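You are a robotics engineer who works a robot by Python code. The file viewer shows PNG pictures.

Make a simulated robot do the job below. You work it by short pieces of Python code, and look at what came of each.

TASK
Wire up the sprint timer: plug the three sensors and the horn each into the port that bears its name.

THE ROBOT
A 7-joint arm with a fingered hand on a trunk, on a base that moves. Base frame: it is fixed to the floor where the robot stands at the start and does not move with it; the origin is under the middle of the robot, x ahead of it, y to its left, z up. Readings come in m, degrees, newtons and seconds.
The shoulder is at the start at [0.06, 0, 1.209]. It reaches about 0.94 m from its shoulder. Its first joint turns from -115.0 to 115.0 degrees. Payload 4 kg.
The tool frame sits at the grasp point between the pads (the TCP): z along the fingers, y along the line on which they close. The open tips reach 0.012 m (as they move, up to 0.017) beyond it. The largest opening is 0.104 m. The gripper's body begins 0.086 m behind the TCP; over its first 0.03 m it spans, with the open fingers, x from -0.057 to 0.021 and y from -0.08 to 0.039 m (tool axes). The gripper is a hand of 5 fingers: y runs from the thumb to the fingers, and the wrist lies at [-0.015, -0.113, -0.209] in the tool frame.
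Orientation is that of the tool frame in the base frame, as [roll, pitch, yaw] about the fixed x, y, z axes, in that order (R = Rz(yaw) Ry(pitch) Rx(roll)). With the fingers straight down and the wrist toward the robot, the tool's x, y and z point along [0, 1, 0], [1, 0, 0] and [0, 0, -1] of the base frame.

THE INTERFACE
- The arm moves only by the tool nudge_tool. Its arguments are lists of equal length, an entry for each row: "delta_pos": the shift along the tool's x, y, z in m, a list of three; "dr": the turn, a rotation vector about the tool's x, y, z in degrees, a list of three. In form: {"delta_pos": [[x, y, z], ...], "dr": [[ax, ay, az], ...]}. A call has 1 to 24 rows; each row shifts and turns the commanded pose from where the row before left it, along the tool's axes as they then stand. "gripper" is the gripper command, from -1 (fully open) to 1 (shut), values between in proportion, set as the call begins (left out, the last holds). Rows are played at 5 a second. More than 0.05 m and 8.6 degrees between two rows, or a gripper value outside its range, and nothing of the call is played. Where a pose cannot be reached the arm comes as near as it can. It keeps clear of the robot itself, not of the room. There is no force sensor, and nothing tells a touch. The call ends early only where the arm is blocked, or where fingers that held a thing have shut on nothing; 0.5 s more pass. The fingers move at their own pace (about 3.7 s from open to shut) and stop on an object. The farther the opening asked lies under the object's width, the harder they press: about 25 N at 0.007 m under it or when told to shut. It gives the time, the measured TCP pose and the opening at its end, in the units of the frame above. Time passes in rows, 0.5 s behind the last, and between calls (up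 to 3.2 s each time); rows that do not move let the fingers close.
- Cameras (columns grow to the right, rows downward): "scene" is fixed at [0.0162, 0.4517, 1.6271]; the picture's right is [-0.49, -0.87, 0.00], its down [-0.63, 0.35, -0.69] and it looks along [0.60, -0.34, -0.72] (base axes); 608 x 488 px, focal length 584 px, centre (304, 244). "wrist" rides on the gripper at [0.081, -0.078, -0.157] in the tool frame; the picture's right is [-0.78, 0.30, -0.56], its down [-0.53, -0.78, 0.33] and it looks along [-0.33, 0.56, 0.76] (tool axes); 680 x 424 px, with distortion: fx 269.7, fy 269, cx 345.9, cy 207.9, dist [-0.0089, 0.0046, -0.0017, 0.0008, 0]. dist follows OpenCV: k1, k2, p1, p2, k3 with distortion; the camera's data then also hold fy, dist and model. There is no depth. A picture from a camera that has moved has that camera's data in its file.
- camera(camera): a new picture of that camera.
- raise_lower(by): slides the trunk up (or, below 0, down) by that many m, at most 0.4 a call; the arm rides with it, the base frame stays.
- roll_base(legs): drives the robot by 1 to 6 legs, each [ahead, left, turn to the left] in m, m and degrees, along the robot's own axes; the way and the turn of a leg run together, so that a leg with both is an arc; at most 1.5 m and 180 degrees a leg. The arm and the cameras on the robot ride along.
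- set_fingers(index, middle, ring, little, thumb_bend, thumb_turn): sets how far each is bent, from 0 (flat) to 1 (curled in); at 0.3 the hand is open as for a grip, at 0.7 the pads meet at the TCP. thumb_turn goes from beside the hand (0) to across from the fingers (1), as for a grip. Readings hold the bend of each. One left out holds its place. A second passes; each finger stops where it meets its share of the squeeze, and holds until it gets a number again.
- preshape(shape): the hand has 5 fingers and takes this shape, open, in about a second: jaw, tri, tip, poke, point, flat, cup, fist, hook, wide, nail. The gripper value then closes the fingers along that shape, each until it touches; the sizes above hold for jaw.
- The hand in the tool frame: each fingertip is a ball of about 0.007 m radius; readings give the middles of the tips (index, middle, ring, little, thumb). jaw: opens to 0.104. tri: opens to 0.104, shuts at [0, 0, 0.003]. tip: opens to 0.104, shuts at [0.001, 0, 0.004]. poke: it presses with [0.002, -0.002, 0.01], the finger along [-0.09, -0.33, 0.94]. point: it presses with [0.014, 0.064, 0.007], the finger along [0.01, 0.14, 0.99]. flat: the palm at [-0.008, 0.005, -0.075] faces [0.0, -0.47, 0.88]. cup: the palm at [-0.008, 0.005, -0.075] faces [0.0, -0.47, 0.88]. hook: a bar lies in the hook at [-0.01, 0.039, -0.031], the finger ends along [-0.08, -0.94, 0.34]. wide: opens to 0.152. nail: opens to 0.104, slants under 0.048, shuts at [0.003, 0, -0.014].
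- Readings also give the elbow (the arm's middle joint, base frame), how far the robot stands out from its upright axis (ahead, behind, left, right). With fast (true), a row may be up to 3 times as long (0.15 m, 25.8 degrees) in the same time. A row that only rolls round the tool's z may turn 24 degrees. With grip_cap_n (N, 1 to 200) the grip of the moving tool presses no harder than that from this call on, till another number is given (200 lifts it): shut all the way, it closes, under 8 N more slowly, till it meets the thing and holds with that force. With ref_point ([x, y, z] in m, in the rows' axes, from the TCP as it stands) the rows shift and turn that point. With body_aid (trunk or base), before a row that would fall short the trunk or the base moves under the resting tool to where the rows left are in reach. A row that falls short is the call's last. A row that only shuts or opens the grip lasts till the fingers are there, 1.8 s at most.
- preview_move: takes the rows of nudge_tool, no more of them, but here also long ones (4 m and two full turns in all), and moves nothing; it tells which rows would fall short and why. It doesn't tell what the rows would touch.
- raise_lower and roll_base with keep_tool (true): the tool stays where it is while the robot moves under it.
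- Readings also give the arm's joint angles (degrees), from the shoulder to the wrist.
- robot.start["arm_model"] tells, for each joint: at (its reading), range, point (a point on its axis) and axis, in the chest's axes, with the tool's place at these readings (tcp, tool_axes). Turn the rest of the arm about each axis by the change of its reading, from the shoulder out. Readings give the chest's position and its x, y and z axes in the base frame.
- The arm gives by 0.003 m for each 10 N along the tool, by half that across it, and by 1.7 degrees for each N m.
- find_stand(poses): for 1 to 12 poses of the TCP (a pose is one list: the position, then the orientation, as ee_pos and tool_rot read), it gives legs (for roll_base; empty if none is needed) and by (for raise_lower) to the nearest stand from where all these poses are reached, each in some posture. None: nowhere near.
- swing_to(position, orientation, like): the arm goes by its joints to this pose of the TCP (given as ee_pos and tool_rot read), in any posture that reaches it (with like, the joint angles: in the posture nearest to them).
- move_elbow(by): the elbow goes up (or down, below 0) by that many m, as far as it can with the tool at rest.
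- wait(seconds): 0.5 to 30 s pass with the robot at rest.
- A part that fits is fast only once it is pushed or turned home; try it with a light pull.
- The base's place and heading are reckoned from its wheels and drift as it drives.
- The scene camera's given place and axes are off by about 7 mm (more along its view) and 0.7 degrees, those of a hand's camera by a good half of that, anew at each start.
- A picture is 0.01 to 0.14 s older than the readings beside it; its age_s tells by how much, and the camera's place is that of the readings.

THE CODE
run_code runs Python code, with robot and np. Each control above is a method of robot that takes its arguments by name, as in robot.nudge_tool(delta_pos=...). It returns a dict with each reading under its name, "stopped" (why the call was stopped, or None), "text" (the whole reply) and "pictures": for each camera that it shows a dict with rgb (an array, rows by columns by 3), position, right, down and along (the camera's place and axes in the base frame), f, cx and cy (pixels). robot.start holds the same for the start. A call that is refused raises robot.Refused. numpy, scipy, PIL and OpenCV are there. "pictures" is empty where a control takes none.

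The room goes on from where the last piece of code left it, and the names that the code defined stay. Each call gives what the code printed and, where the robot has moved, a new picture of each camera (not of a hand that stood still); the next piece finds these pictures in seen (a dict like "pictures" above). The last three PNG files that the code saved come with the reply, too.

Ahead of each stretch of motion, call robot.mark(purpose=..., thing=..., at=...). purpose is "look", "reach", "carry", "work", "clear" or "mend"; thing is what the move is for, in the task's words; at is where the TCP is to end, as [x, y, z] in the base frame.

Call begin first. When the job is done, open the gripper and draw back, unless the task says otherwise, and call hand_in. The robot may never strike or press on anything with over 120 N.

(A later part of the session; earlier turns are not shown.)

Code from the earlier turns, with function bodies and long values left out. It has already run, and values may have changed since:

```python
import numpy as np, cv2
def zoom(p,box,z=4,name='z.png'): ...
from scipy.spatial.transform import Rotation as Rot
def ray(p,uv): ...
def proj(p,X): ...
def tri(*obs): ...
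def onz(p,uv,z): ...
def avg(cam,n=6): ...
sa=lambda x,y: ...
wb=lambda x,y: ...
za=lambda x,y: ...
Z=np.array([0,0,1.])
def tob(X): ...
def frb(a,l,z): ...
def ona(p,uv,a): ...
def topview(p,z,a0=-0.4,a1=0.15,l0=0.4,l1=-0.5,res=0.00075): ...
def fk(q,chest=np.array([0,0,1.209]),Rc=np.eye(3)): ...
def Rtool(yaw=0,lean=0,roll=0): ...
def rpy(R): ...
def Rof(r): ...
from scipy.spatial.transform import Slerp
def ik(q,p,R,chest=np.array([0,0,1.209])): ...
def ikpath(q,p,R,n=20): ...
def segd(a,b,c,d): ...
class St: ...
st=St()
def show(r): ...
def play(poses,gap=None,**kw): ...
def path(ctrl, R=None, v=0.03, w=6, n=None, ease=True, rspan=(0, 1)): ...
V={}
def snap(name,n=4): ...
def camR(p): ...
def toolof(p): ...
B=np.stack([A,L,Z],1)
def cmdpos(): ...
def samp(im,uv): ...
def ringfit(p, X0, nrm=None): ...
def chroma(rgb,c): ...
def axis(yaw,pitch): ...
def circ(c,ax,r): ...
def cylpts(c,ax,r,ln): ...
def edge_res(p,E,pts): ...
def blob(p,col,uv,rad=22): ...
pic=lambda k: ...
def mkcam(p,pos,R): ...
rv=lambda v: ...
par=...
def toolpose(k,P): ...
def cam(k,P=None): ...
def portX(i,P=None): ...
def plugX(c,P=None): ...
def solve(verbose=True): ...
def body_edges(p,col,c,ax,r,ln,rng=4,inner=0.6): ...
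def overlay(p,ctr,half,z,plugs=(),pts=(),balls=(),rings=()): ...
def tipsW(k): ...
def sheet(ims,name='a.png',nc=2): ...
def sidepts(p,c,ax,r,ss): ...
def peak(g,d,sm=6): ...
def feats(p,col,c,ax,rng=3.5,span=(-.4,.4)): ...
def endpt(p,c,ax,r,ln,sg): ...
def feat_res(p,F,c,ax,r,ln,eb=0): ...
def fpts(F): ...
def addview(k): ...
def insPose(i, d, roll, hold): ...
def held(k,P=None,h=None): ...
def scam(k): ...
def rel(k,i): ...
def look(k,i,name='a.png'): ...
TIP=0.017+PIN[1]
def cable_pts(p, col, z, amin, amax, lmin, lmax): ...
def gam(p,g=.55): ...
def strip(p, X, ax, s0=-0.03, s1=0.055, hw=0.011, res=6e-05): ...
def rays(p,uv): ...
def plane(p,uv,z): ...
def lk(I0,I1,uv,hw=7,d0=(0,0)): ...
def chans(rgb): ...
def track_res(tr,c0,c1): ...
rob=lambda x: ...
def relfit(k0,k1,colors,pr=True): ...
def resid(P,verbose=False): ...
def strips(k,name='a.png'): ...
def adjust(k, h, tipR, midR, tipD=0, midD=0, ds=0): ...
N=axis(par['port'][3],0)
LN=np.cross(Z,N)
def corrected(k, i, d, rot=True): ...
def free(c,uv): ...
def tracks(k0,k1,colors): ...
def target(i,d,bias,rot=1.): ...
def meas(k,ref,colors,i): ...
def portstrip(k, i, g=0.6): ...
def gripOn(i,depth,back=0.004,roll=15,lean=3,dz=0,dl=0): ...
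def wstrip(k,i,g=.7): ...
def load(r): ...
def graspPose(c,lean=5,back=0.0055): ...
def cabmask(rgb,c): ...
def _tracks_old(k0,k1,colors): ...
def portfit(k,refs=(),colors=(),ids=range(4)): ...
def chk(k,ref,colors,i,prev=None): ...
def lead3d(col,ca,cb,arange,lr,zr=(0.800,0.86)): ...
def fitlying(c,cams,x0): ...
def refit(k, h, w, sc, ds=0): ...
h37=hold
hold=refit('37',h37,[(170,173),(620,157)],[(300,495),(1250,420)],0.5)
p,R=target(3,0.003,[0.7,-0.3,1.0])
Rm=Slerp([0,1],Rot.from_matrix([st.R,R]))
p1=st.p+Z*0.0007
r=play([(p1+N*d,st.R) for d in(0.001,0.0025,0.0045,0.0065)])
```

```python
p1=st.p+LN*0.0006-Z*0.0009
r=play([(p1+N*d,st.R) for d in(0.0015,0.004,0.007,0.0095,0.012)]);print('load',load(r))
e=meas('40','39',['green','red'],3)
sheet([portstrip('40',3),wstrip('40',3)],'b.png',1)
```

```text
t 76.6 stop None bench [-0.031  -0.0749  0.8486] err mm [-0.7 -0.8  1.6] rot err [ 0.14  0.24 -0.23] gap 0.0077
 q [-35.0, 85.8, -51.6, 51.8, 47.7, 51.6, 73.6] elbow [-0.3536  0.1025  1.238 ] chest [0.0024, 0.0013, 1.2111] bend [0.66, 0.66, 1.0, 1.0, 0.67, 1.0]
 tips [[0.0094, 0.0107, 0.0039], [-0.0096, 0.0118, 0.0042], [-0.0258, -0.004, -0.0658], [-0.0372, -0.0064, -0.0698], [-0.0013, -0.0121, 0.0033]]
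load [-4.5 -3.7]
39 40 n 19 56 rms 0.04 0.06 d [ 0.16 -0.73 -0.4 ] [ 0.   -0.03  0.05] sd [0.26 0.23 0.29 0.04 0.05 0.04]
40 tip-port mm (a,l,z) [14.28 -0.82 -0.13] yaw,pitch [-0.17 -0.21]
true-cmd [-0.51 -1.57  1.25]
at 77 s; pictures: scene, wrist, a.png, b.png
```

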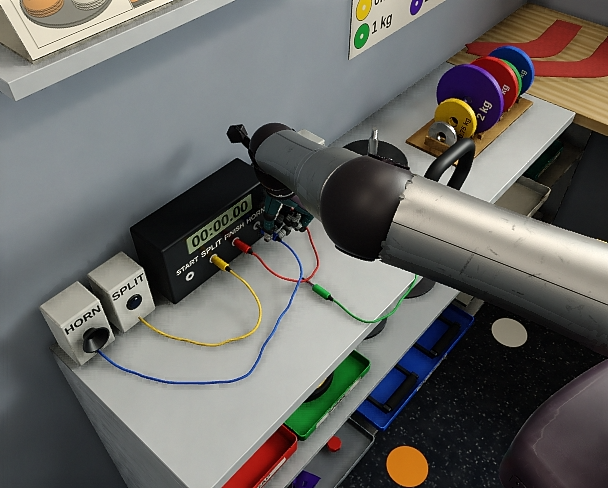

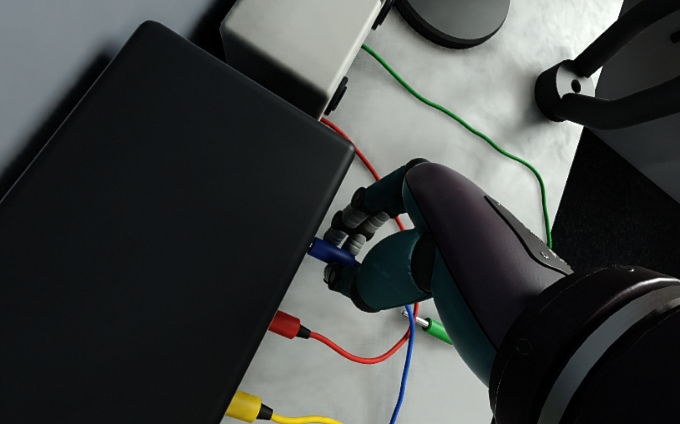

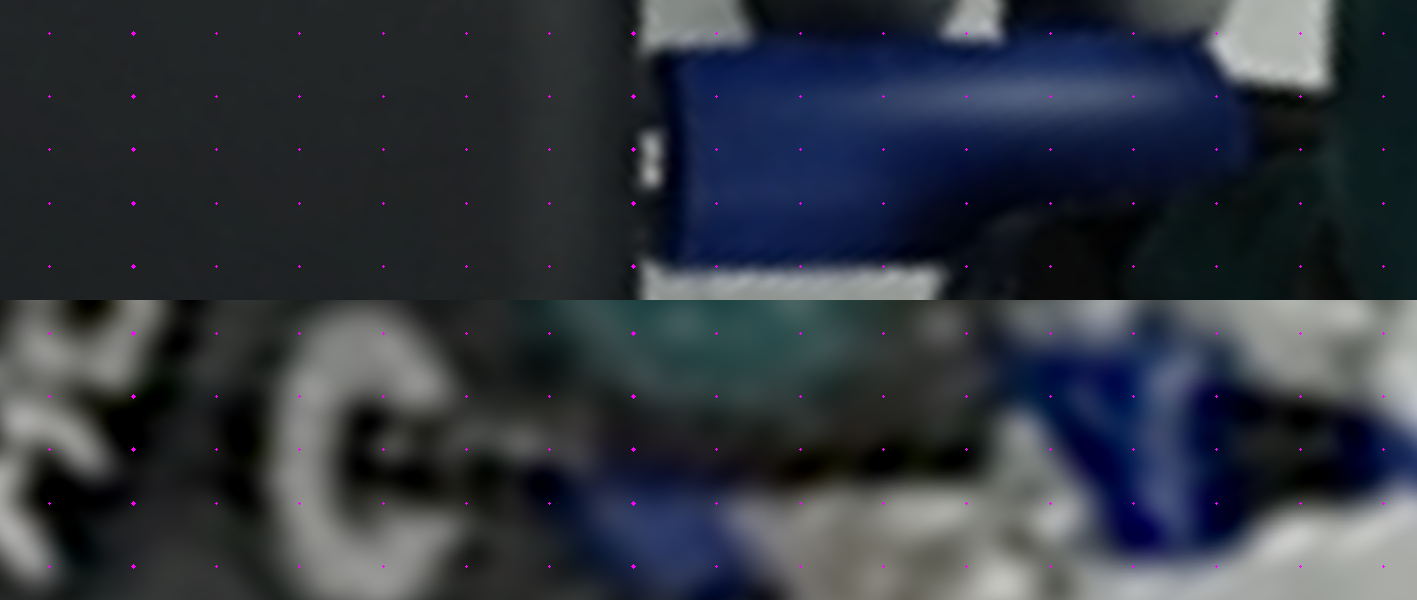

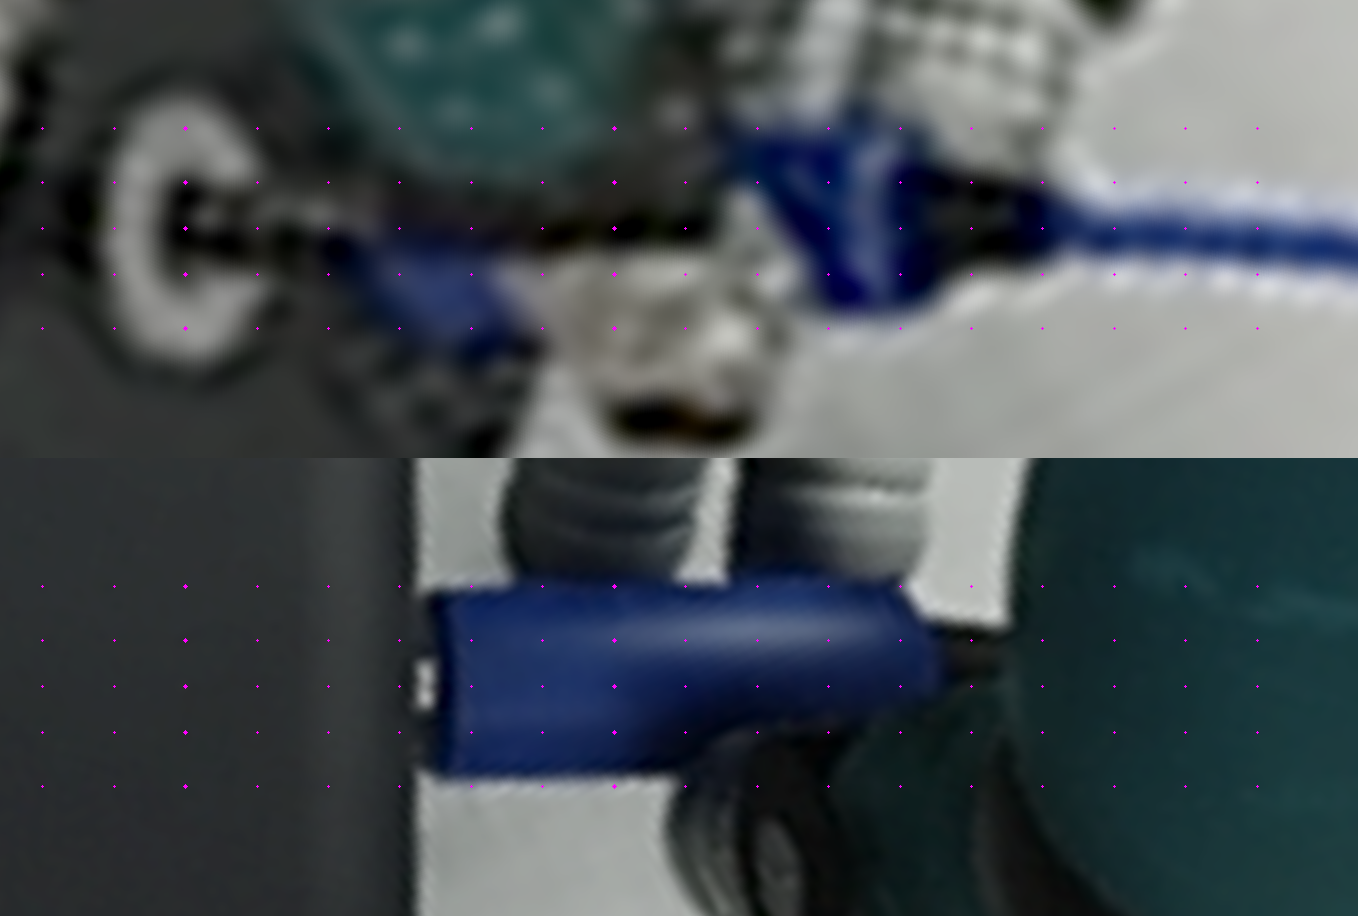

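```python
p1=st.p+LN*0.0003-Z*0.0004
r=play([(p1+N*d,st.R) for d in(0.003,0.0065,0.010,0.014,0.0175,0.0205,0.023,0.0245)],gap=0,grip_cap_n=20);print('load',load(r))
chk('41','40',['green'],3,'40')
```

```text
t 78.7 stop None bench [-0.0091 -0.0758  0.8473] err mm [-3.2 -2.1  0.7] rot err [ 0.25  0.33 -0.31] gap 0.0076
 q [-31.7, 88.9, -52.7, 42.0, 46.1, 56.0, 77.9] elbow [-0.3469  0.0807  1.2188] chest [0.0004, 0.0009, 1.2109] bend [0.68, 0.68, 1.0, 1.0, 0.67, 1.0]
 tips [[0.0087, 0.0095, 0.0034], [-0.009, 0.0111, 0.0026], [-0.0258, -0.004, -0.0658], [-0.0372, -0.0064, -0.0698], [-0.0028, -0.0124, 0.0031]]
load [-15.   -3.1]
40 41 n 18 49 rms 0.04 0.06 d [0.27 0.27 0.42] [-0.1   0.18 -0.03] sd [0.31 0.28 0.31 0.03 0.05 0.04]
41 [-2.96 -1.8   1.16] [-16.365   -2.0639   2.8399]
at 79 s; pictures: scene, wrist, a.png
```

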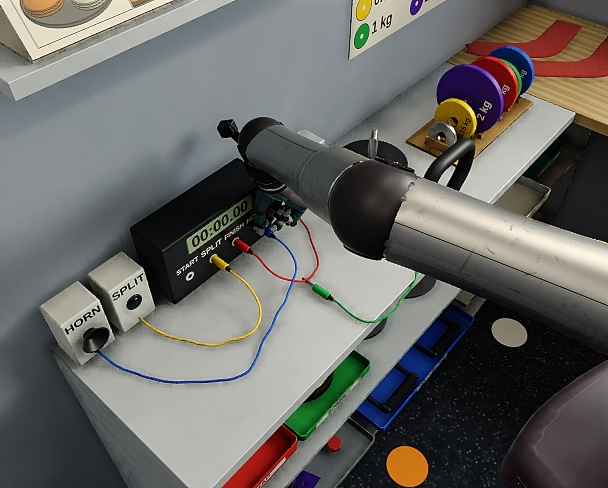

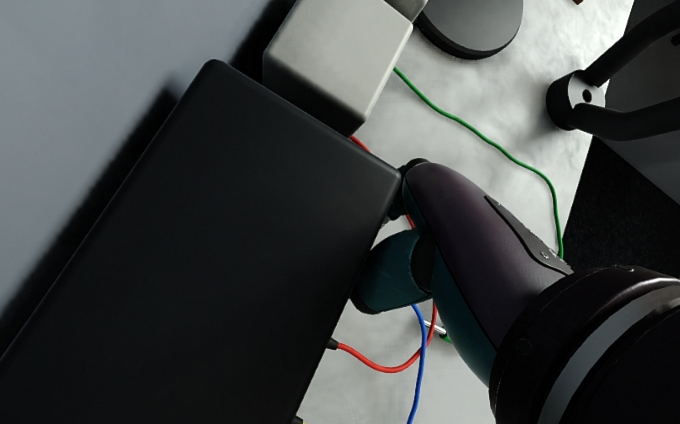

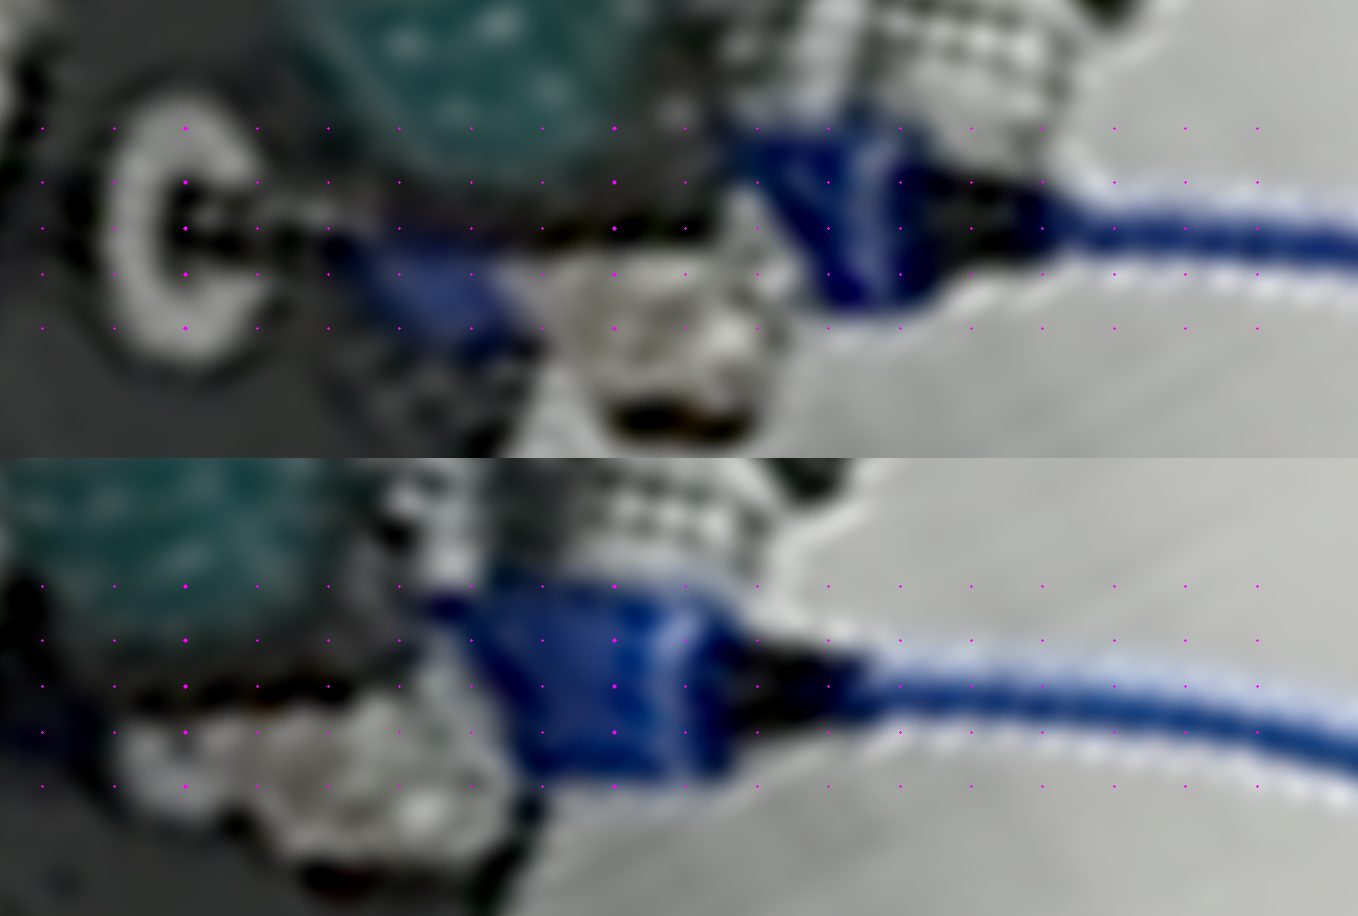

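```python
p,R=gripOn(3,0.027,back=0.0085,roll=20,lean=5,dz=-0.0013,dl=0.0003);print((p-st.p)@B*1000)
robot.mark(purpose='mend',thing='plug of the horn',at=list(p))
q0=st.p-N*0.003
r=play([(q0,st.R)]*3+path([p],R,n=4)[1:],gap=0.021,grip_cap_n=200)
snap('42',4);addview('42');relfit('40','42',['green']);print((toolpose('42',par)[0]-portX(3))@B*1000)
sheet([portstrip('42',3),wstrip('42',3)],'a.png',1)
```

```text
[-15.3516  -0.569   -0.1684]
t 80.4 stop None bench [-0.0192 -0.0762  0.8467] err mm [ 2.  -1.9  0.3] rot err [ 0.03  0.1  -0.01] gap 0.0231
 q [-33.0, 88.6, -53.3, 43.5, 44.3, 57.1, 76.2] elbow [-0.3511  0.0912  1.219 ] chest [0.002, 0.002, 1.211] bend [0.62, 0.62, 0.96, 0.96, 0.61, 1.0]
 tips [[0.0082, 0.0184, 0.0044], [-0.0088, 0.0181, 0.004], [-0.0249, -0.0073, -0.0561], [-0.0376, -0.0085, -0.0615], [0.0003, -0.0177, 0.0035]]
40 42 n 15 32 rms 0.03 0.1 d [-0.01  0.43 -0.57] [-0.01 -0.   -0.12] sd [0.13 0.28 0.47 0.07 0.04 0.03]
[-26.7809  -2.2619   1.2529]
at 80 s; pictures: scene, wrist, a.png
```

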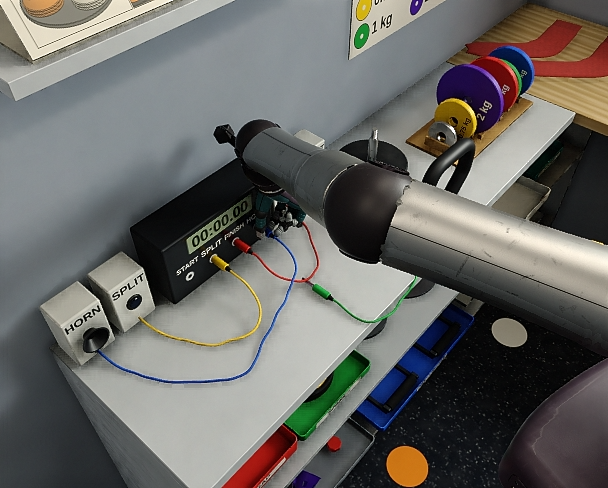

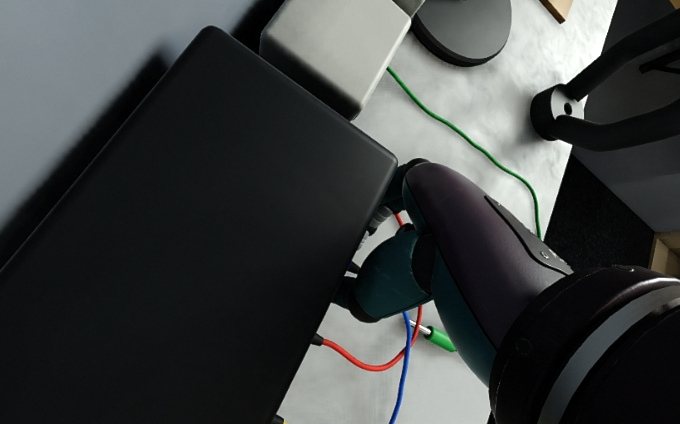

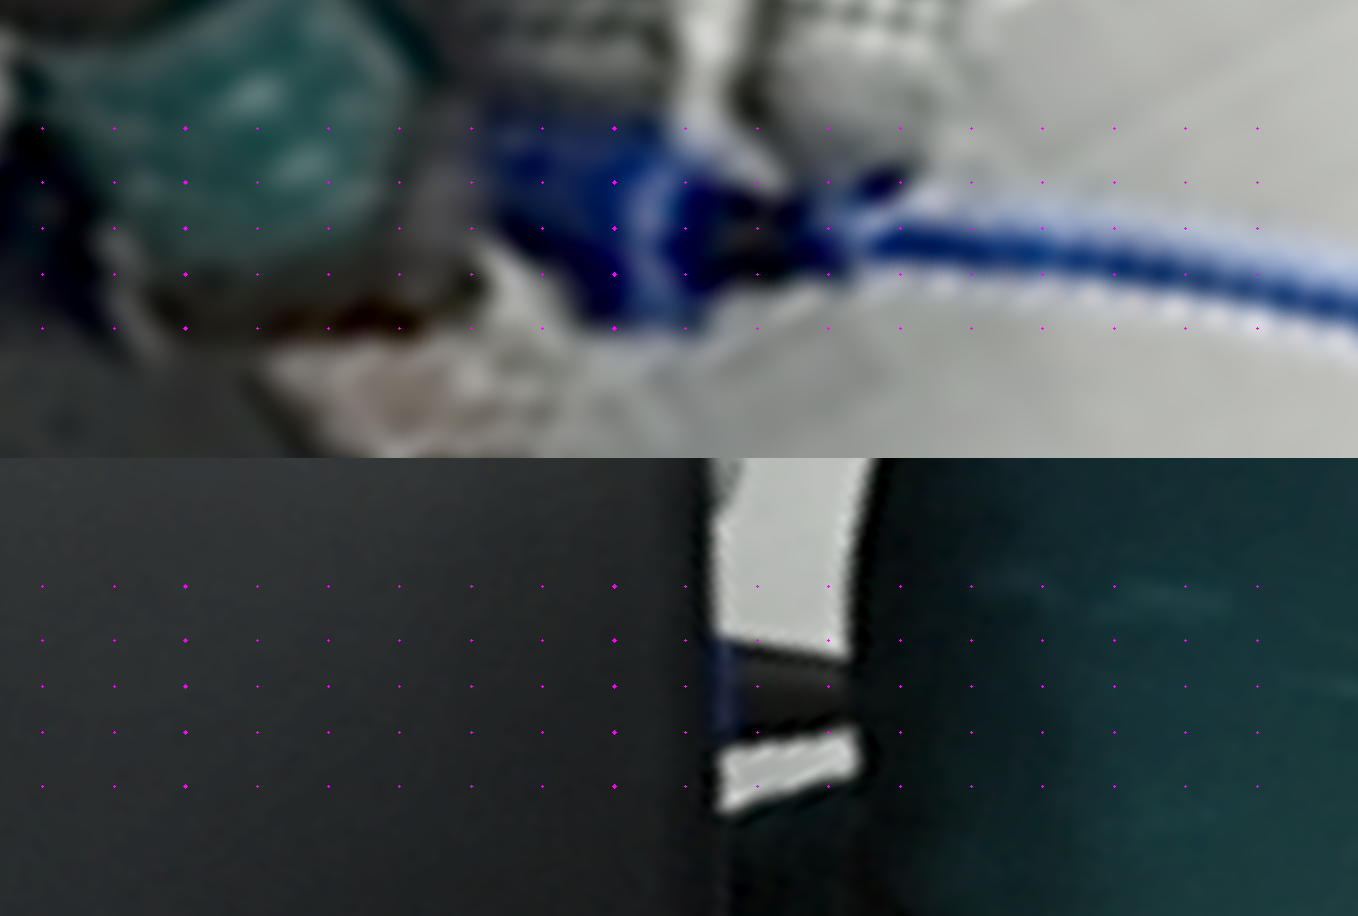

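```python
p1=st.p+LN*0.0008+N*0.001
robot.mark(purpose='work',thing='plug of the horn into the HORN port',at=list(p1+N*0.012))
r=play([(p1,st.R)]*6+[(p1+N*d,st.R) for d in(0.003,0.006,0.009,0.0115)],gap=0);print('load',load(r))
chk('43','42',['green'],3,'42')
```

```text
t 82.9 stop None bench [-0.0138 -0.0762  0.845 ] err mm [-5.1 -2.8 -1.4] rot err [ 0.05  0.8  -0.31] gap 0.0076
 q [-31.0, 90.3, -53.7, 38.1, 43.3, 60.1, 78.5] elbow [-0.349   0.0767  1.2086] chest [0.0002, 0.0006, 1.2103] bend [0.68, 0.68, 1.0, 1.0, 0.65, 1.0]
 tips [[0.007, 0.0095, 0.0042], [-0.0091, 0.0098, 0.0029], [-0.0251, -0.0049, -0.0644], [-0.0373, -0.006, -0.0722], [-0.0038, -0.0126, 0.0019]]
load [-17.2  -3.3]
42 43 n 12 33 rms 0.03 0.07 d [0.41 0.79 0.69] [-0.03  0.06 -0.02] sd [0.33 0.25 0.28 0.03 0.06 0.04]
43 [-4.69 -1.98 -0.69] [-20.9473  -1.9605   0.8184]
at 83 s; pictures: scene, wrist, a.png
```

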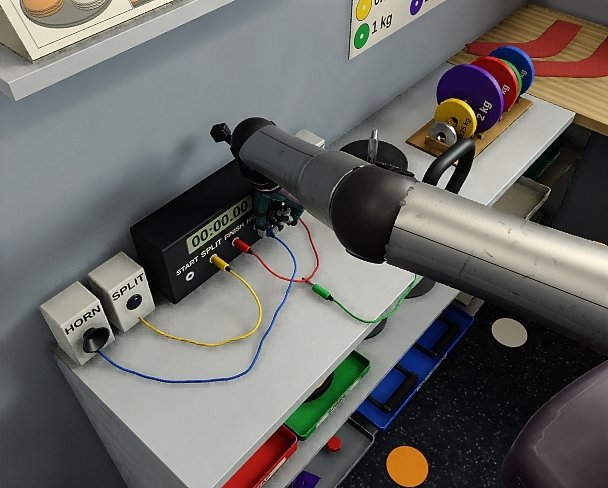

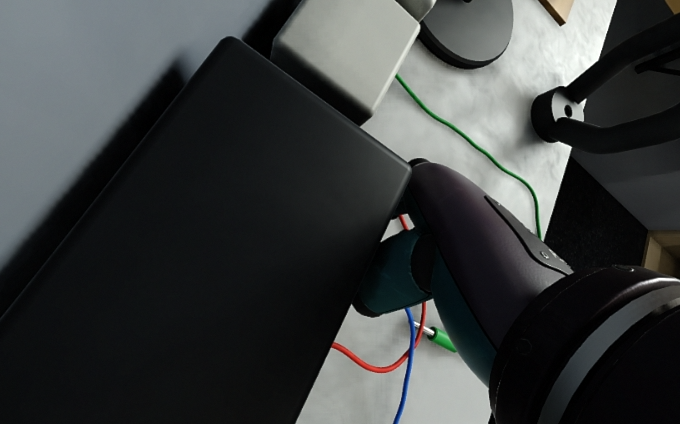

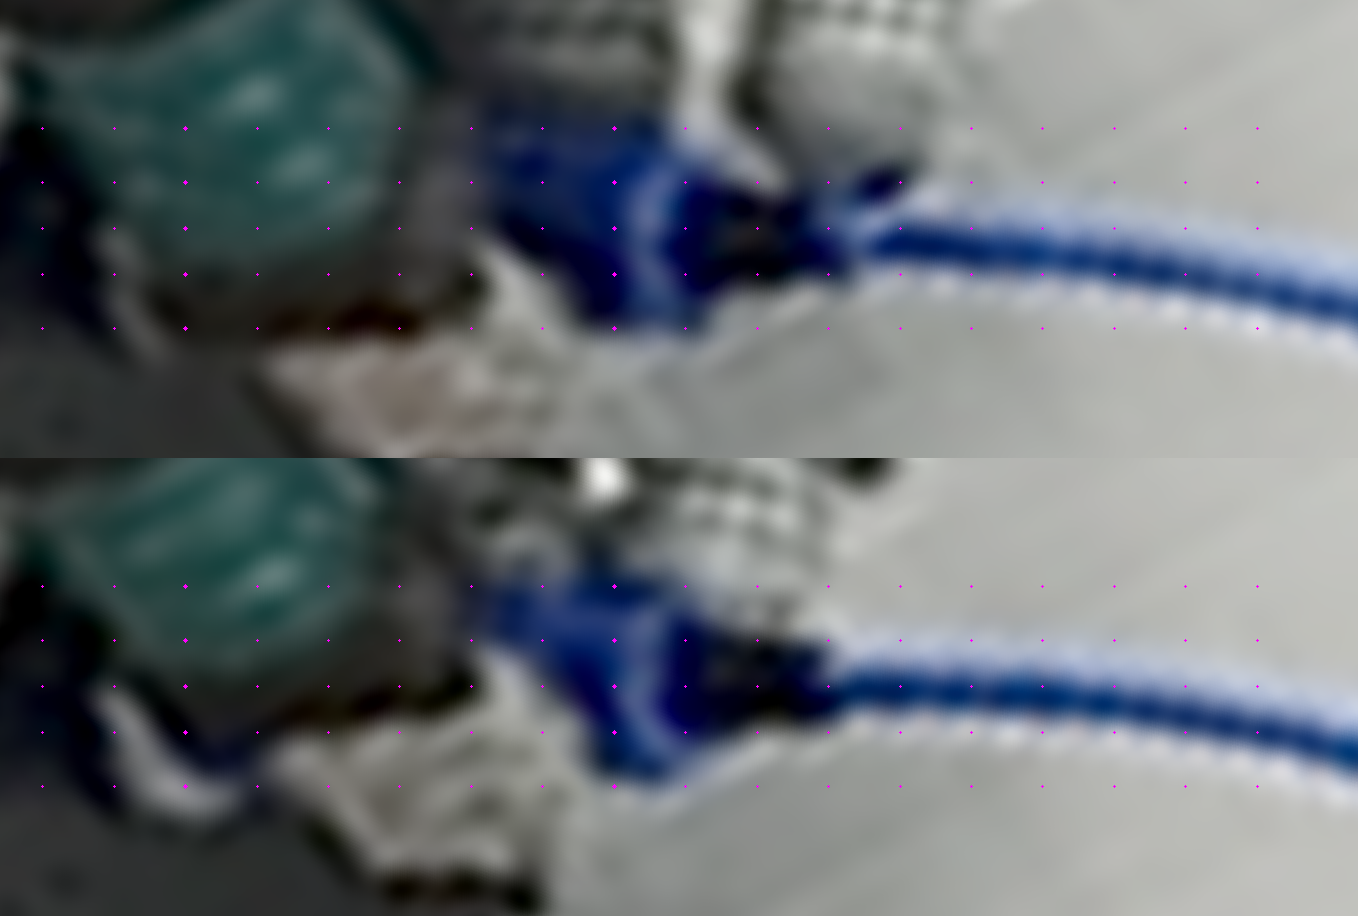

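```python
p1=st.p-LN*0.0004-Z*0.0006
r=play([(p1+N*d,st.R) for d in(0.002,0.0035)]);print('load',load(r))
chk('44','42',['green'],3,'43')
```

```text
t 83.6 stop None bench [-0.0114 -0.0759  0.8451] err mm [-6.2 -2.1 -0.7] rot err [ 0.05  0.8  -0.41] gap 0.0075
 q [-30.4, 90.8, -53.8, 36.5, 43.1, 60.8, 79.1] elbow [-0.3459  0.074   1.2064] chest [-0.0002, 0.0005, 1.2104] bend [0.68, 0.69, 1.0, 1.0, 0.65, 1.0]
 tips [[0.0067, 0.009, 0.0042], [-0.0091, 0.0098, 0.0029], [-0.0251, -0.0049, -0.0644], [-0.0373, -0.006, -0.0722], [-0.0062, -0.0121, 0.0019]]
load [-22.2  -2.6]
42 44 n 12 30 rms 0.03 0.05 d [0.53 0.41 0.46] [0.   0.11 0.04] sd [0.37 0.27 0.28 0.03 0.06 0.05]
44 [-5.63 -1.68 -0.23] [-18.3882  -2.052    0.6818]
at 84 s; pictures: scene, wrist, a.png
```

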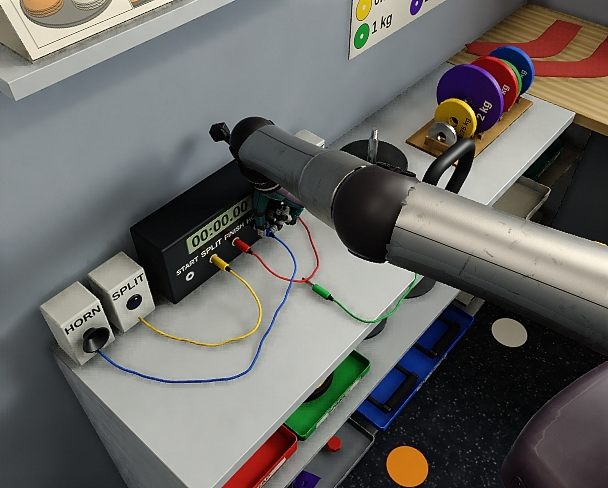

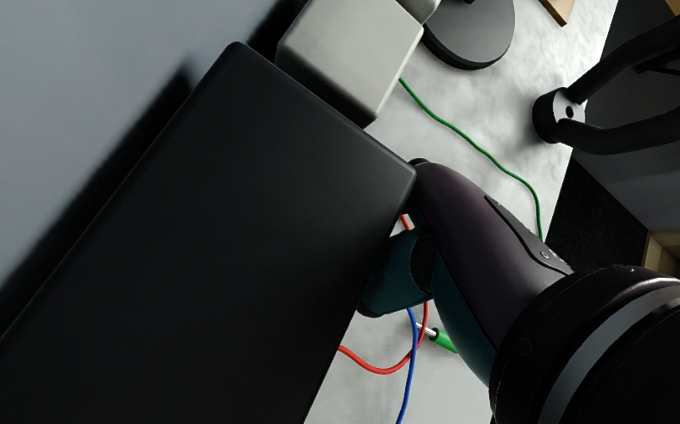

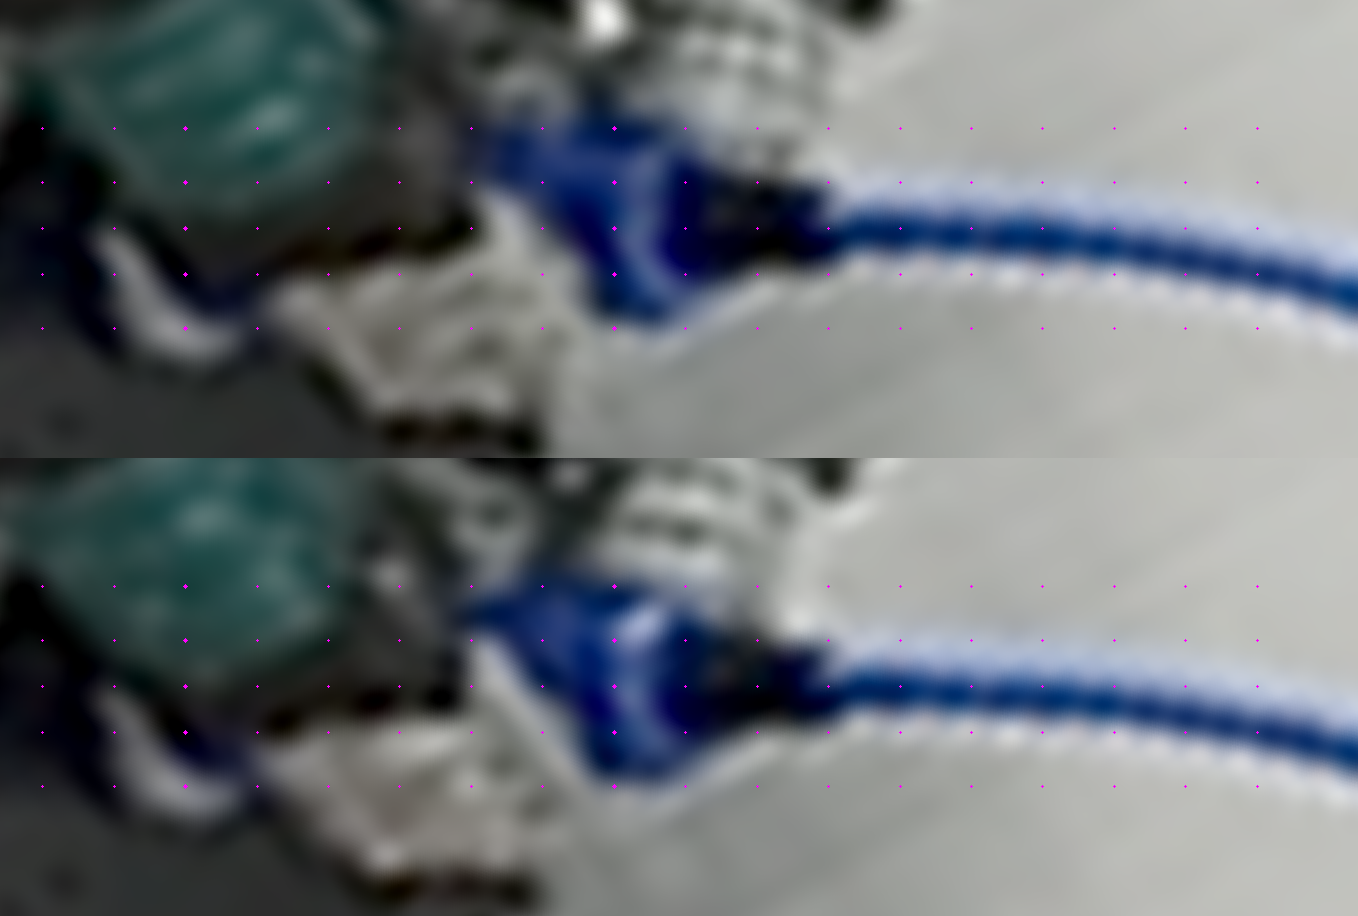

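```python
p1=st.p.copy()
robot.mark(purpose='work',thing='light pull on the HORN plug',at=list(p1-N*0.013))
r=play([(p1-N*d,st.R) for d in(0.004,0.008,0.011,0.013)]);print('load',load(r))
chk('45','42',['green'],3,'44')
```

```text
t 84.6 stop None bench [-0.0134 -0.0754  0.8465] err mm [ 4.8 -1.5  0.7] rot err [ 0.03  0.1  -0.11] gap 0.0069
 q [-32.6, 89.3, -54.8, 41.6, 45.4, 58.4, 76.6] elbow [-0.3506  0.0872  1.2103] chest [0.0056, 0.0026, 1.2071] bend [0.67, 0.69, 1.0, 1.0, 0.65, 1.0]
 tips [[0.0078, 0.0102, 0.004], [-0.0082, 0.0102, 0.003], [-0.0251, -0.0049, -0.0644], [-0.0373, -0.006, -0.0722], [-0.004, -0.0124, 0.0026]]
load [ 7.2 -3.7]
42 45 n 12 32 rms 0.04 0.05 d [ 0.5   0.49 -0.3 ] [0.03 0.01 0.  ] sd [0.32 0.28 0.26 0.02 0.05 0.03]
45 [ 5.3  -1.03  0.42] [-20.457   -1.4435   1.3242]
at 85 s; pictures: scene, wrist, a.png
```

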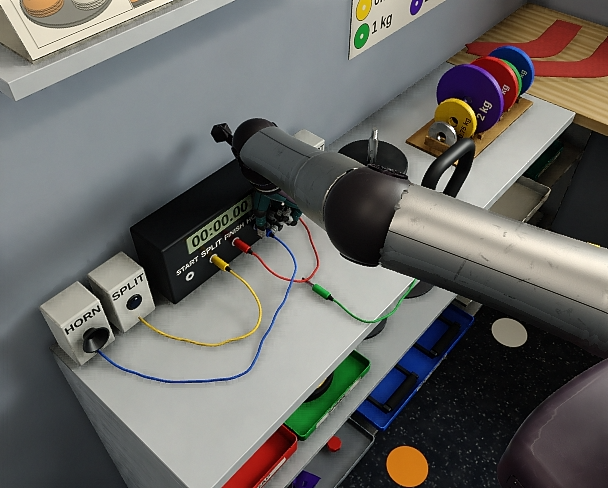

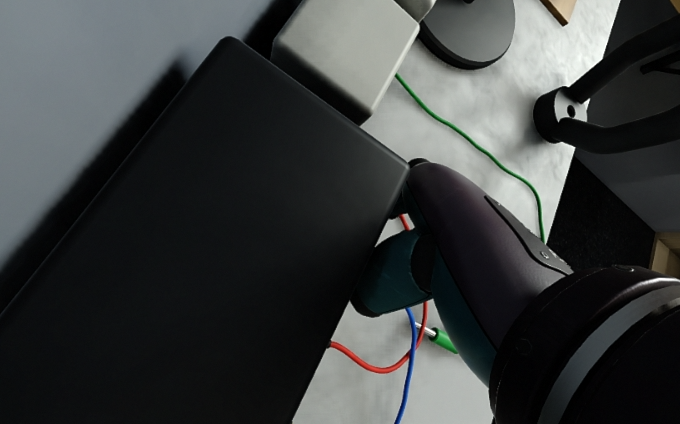

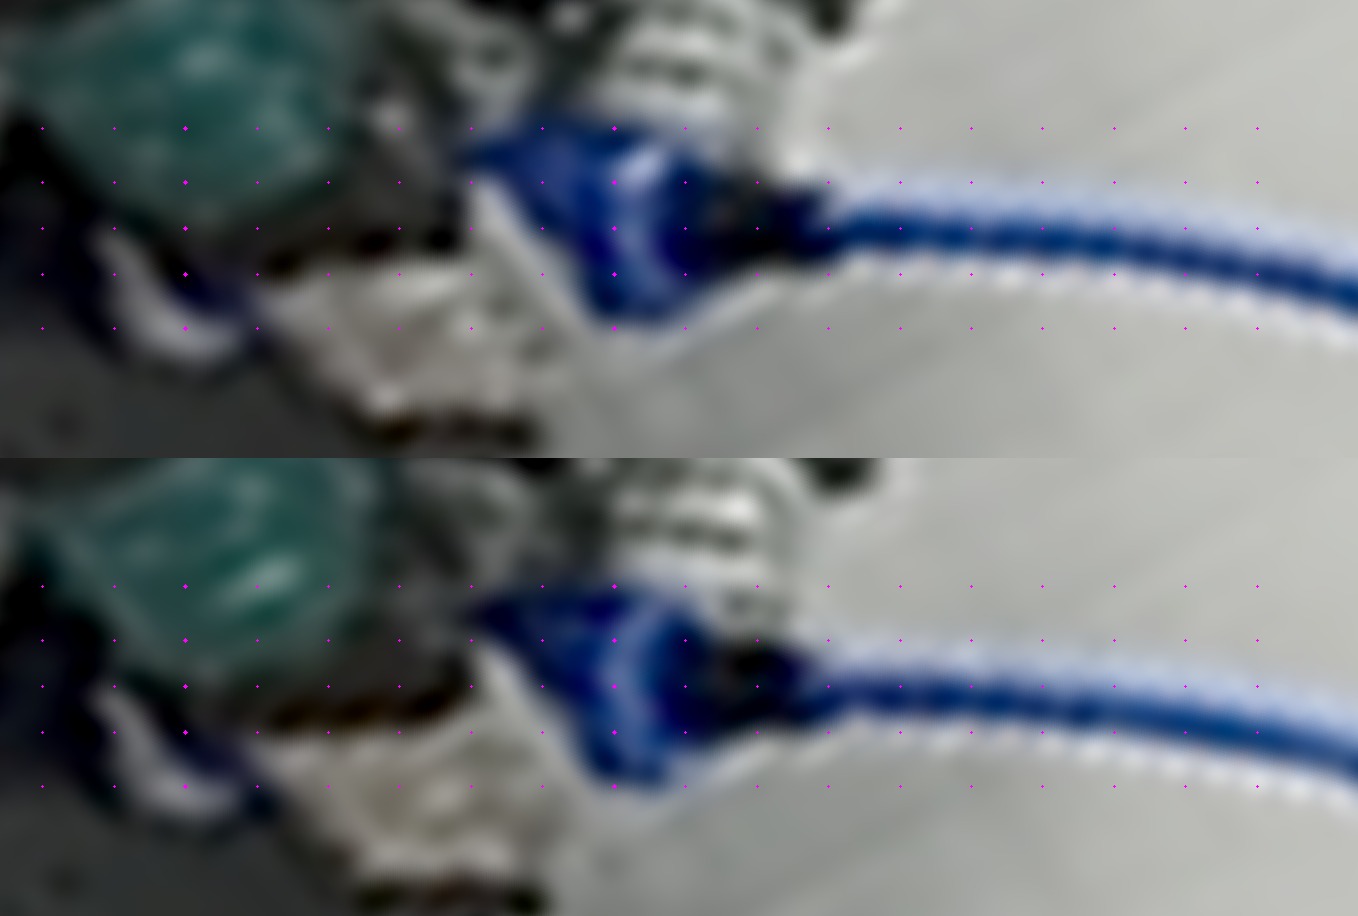

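```python
x,(X,ax)=fitlying('green',[(scam('45'),(-.4,.4))],list(par['green'])+[806.8,0]);print(x,par['green'])
g,Rg=graspPose('green',lean=4,back=0.007)
up=-st.R[:,2]
robot.mark(purpose='clear',thing='plug of the horn',at=list(st.p+up*0.02))
r=play([(st.p,st.R)],gap=0.027)
robot.mark(purpose='reach',thing='plug of the START sensor',at=list(g))
r=play(path([st.p+up*0.055-N*0.012,g+Z*0.09,g+Z*0.022],Rg,n=10,rspan=(0.15,0.9)))
snap('46');addview('46')
X,ax=plugX('green')
sheet([wstrip('46',3),wstrip('46',2),portstrip('46',3)],'b.png',1)
sheet([overlay(gam(cam('46'),.8),(320,250),75,6,[(X,ax)],balls=tipsW('46'))],nc=1)
```

```text
[-167.757   -56.2603   -0.274   806.8093    0.0982] [-167.9286  -56.0436   -0.9291]
t 86.0 stop None bench [-0.0176 -0.074   0.8449] err mm [ 0.6 -0.1 -0.9] rot err [ 0.13  0.19 -0.1 ] gap 0.0262
 q [-32.8, 89.2, -54.6, 42.3, 45.4, 58.1, 76.2] elbow [-0.3512  0.09    1.2128] chest [0.0015, 0.0029, 1.2072] bend [0.6, 0.6, 0.96, 0.97, 0.6, 1.0]
 tips [[0.0081, 0.0196, 0.004], [-0.0084, 0.0209, 0.0043], [-0.0243, -0.0058, -0.0576], [-0.0371, -0.0077, -0.0628], [-0.0001, -0.0225, 0.0027]]
t 88.5 stop None bench [-0.1745 -0.0544  0.8327] err mm [0.7 1.5 0.2] rot err [-0.   -0.1   0.02] gap 0.0262
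 q [-63.2, 87.8, -58.7, 85.1, 41.8, 39.5, 81.5] elbow [-0.4361  0.2493  1.2226] chest [0.0021, 0.0021, 1.2086] bend [0.6, 0.6, 0.95, 0.96, 0.6, 1.0]
 tips [[0.0081, 0.0196, 0.004], [-0.0084, 0.0209, 0.0043], [-0.0251, -0.0068, -0.0548], [-0.0371, -0.0095, -0.062], [0.0003, -0.0217, 0.0026]]
at 89 s; pictures: scene, wrist, b.png, a.png
```

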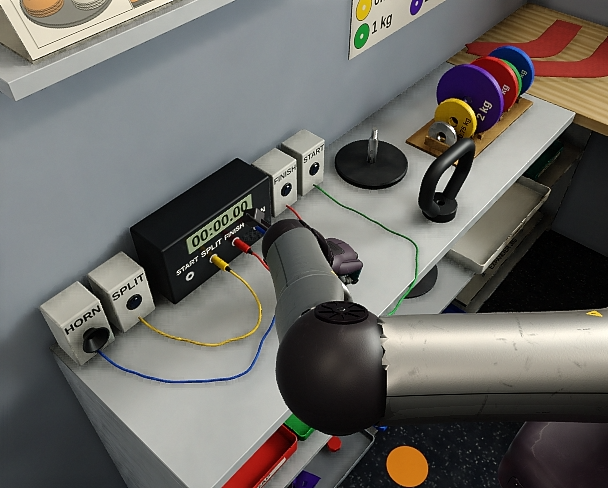

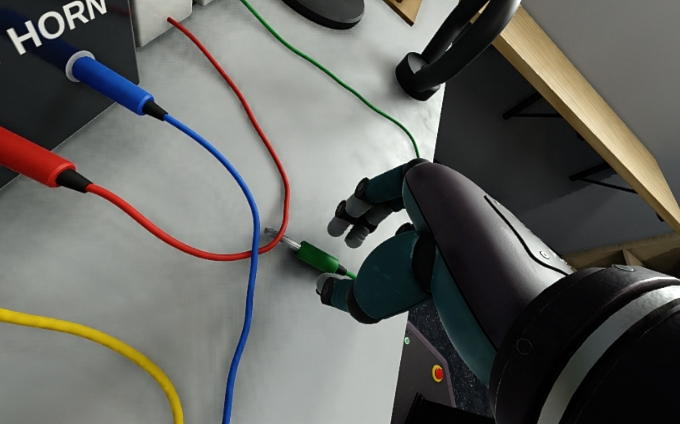

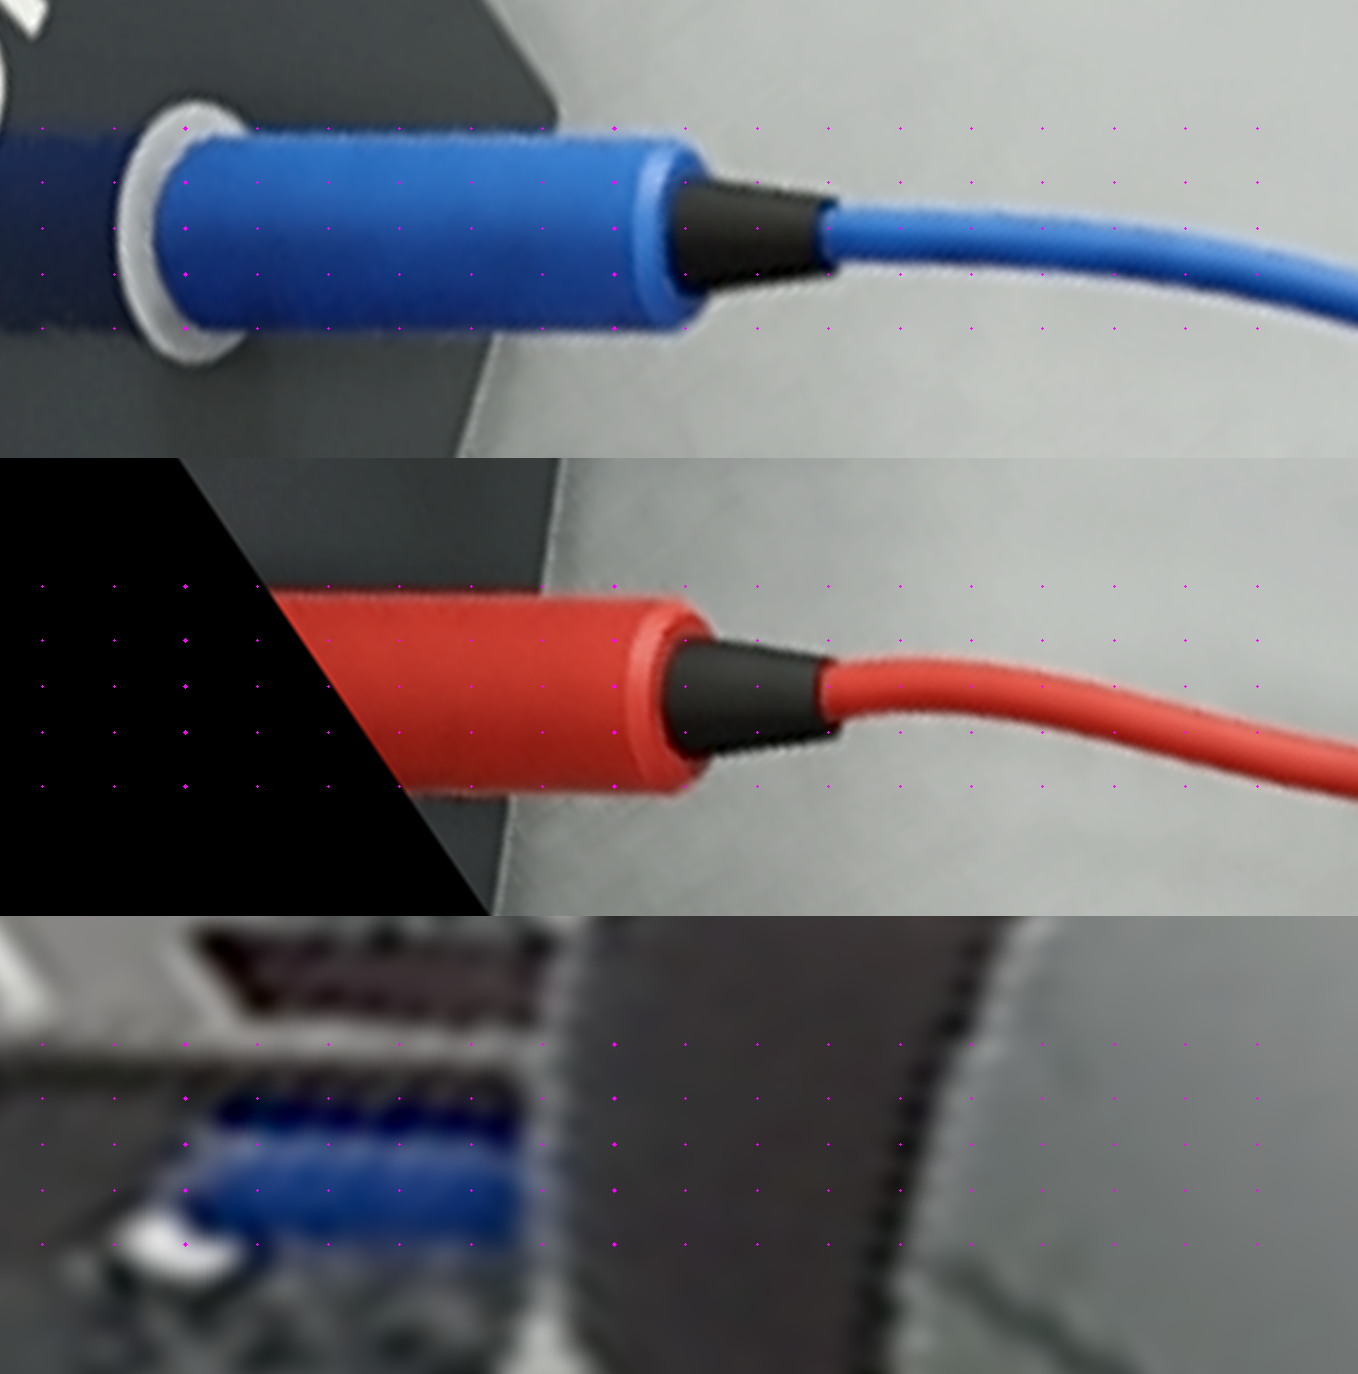

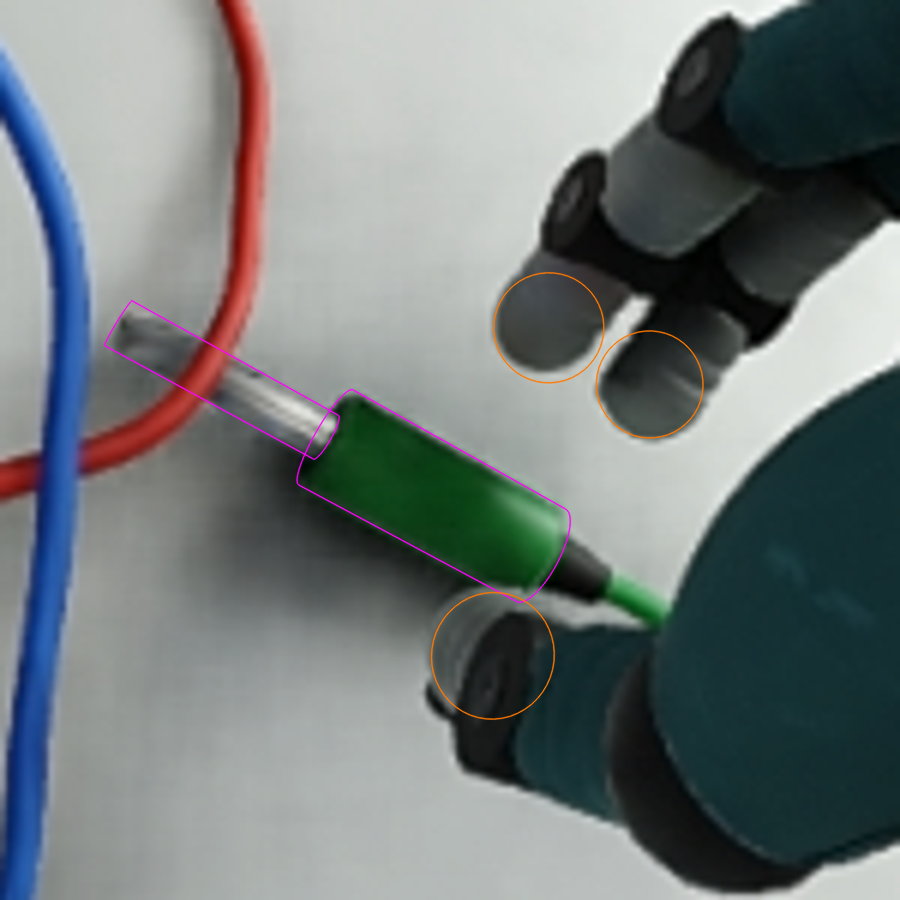

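```python
def intool(k,uv,x):
    t,R=toolpose(k,par);o,d=ray(cam(k),uv);o=R.T@(o-t);d=R.T@d;return o+d*(x-o[0])/d[0]
t,R=toolpose('0',par)
for n,a,b in(('DIP',(400+607/5-.5,30+398/5-.5),(250+318/3-.5,120+198/3-.5)),('PIP',(400+648/5-.5,30+348/5-.5),(250+364/3-.5,120+172/3-.5))):
    X,e=tri((cam('s'),a),(cam('0'),b));print(n,R.T@(X-t),e)
zoom(gam(cam('38'),.6),(300,150,440,290),8,'a.png')
for k,pts in(('38',[(337,217),(359,196),(415,161)]),('46',[(340,207),(362,187)])):
    for uv in pts:
        print(k,uv,[intool(k,uv,x) for x in(.016,.019,.022)])
```

```text
DIP [ 0.0124  0.0558 -0.011 ] [0.0016311847779669447, 0.001631184777966903]
PIP [ 0.015   0.0471 -0.0353] [0.00015312726437774688, 0.00015312726437777125]
38 (337, 217) [array([ 0.016 ,  0.0215, -0.0079]), array([ 0.019 ,  0.0169, -0.0151]), array([ 0.022 ,  0.0122, -0.0224])]
38 (359, 196) [array([ 0.016 ,  0.0311, -0.0302]), array([ 0.019 ,  0.026 , -0.0364]), array([ 0.022 ,  0.0209, -0.0426])]
38 (415, 161) [array([ 0.016 ,  0.0324, -0.0804]), array([ 0.019 ,  0.0272, -0.0842]), array([ 0.022 ,  0.022 , -0.0881])]
46 (340, 207) [array([ 0.016 ,  0.0317, -0.0061]), array([ 0.019 ,  0.0265, -0.0134]), array([ 0.022 ,  0.0213, -0.0207])]
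46 (362, 187) [array([ 0.016 ,  0.0397, -0.0298]), array([ 0.019 ,  0.0342, -0.036 ]), array([ 0.022 ,  0.0286, -0.0422])]
at 89 s; pictures: a.png
```

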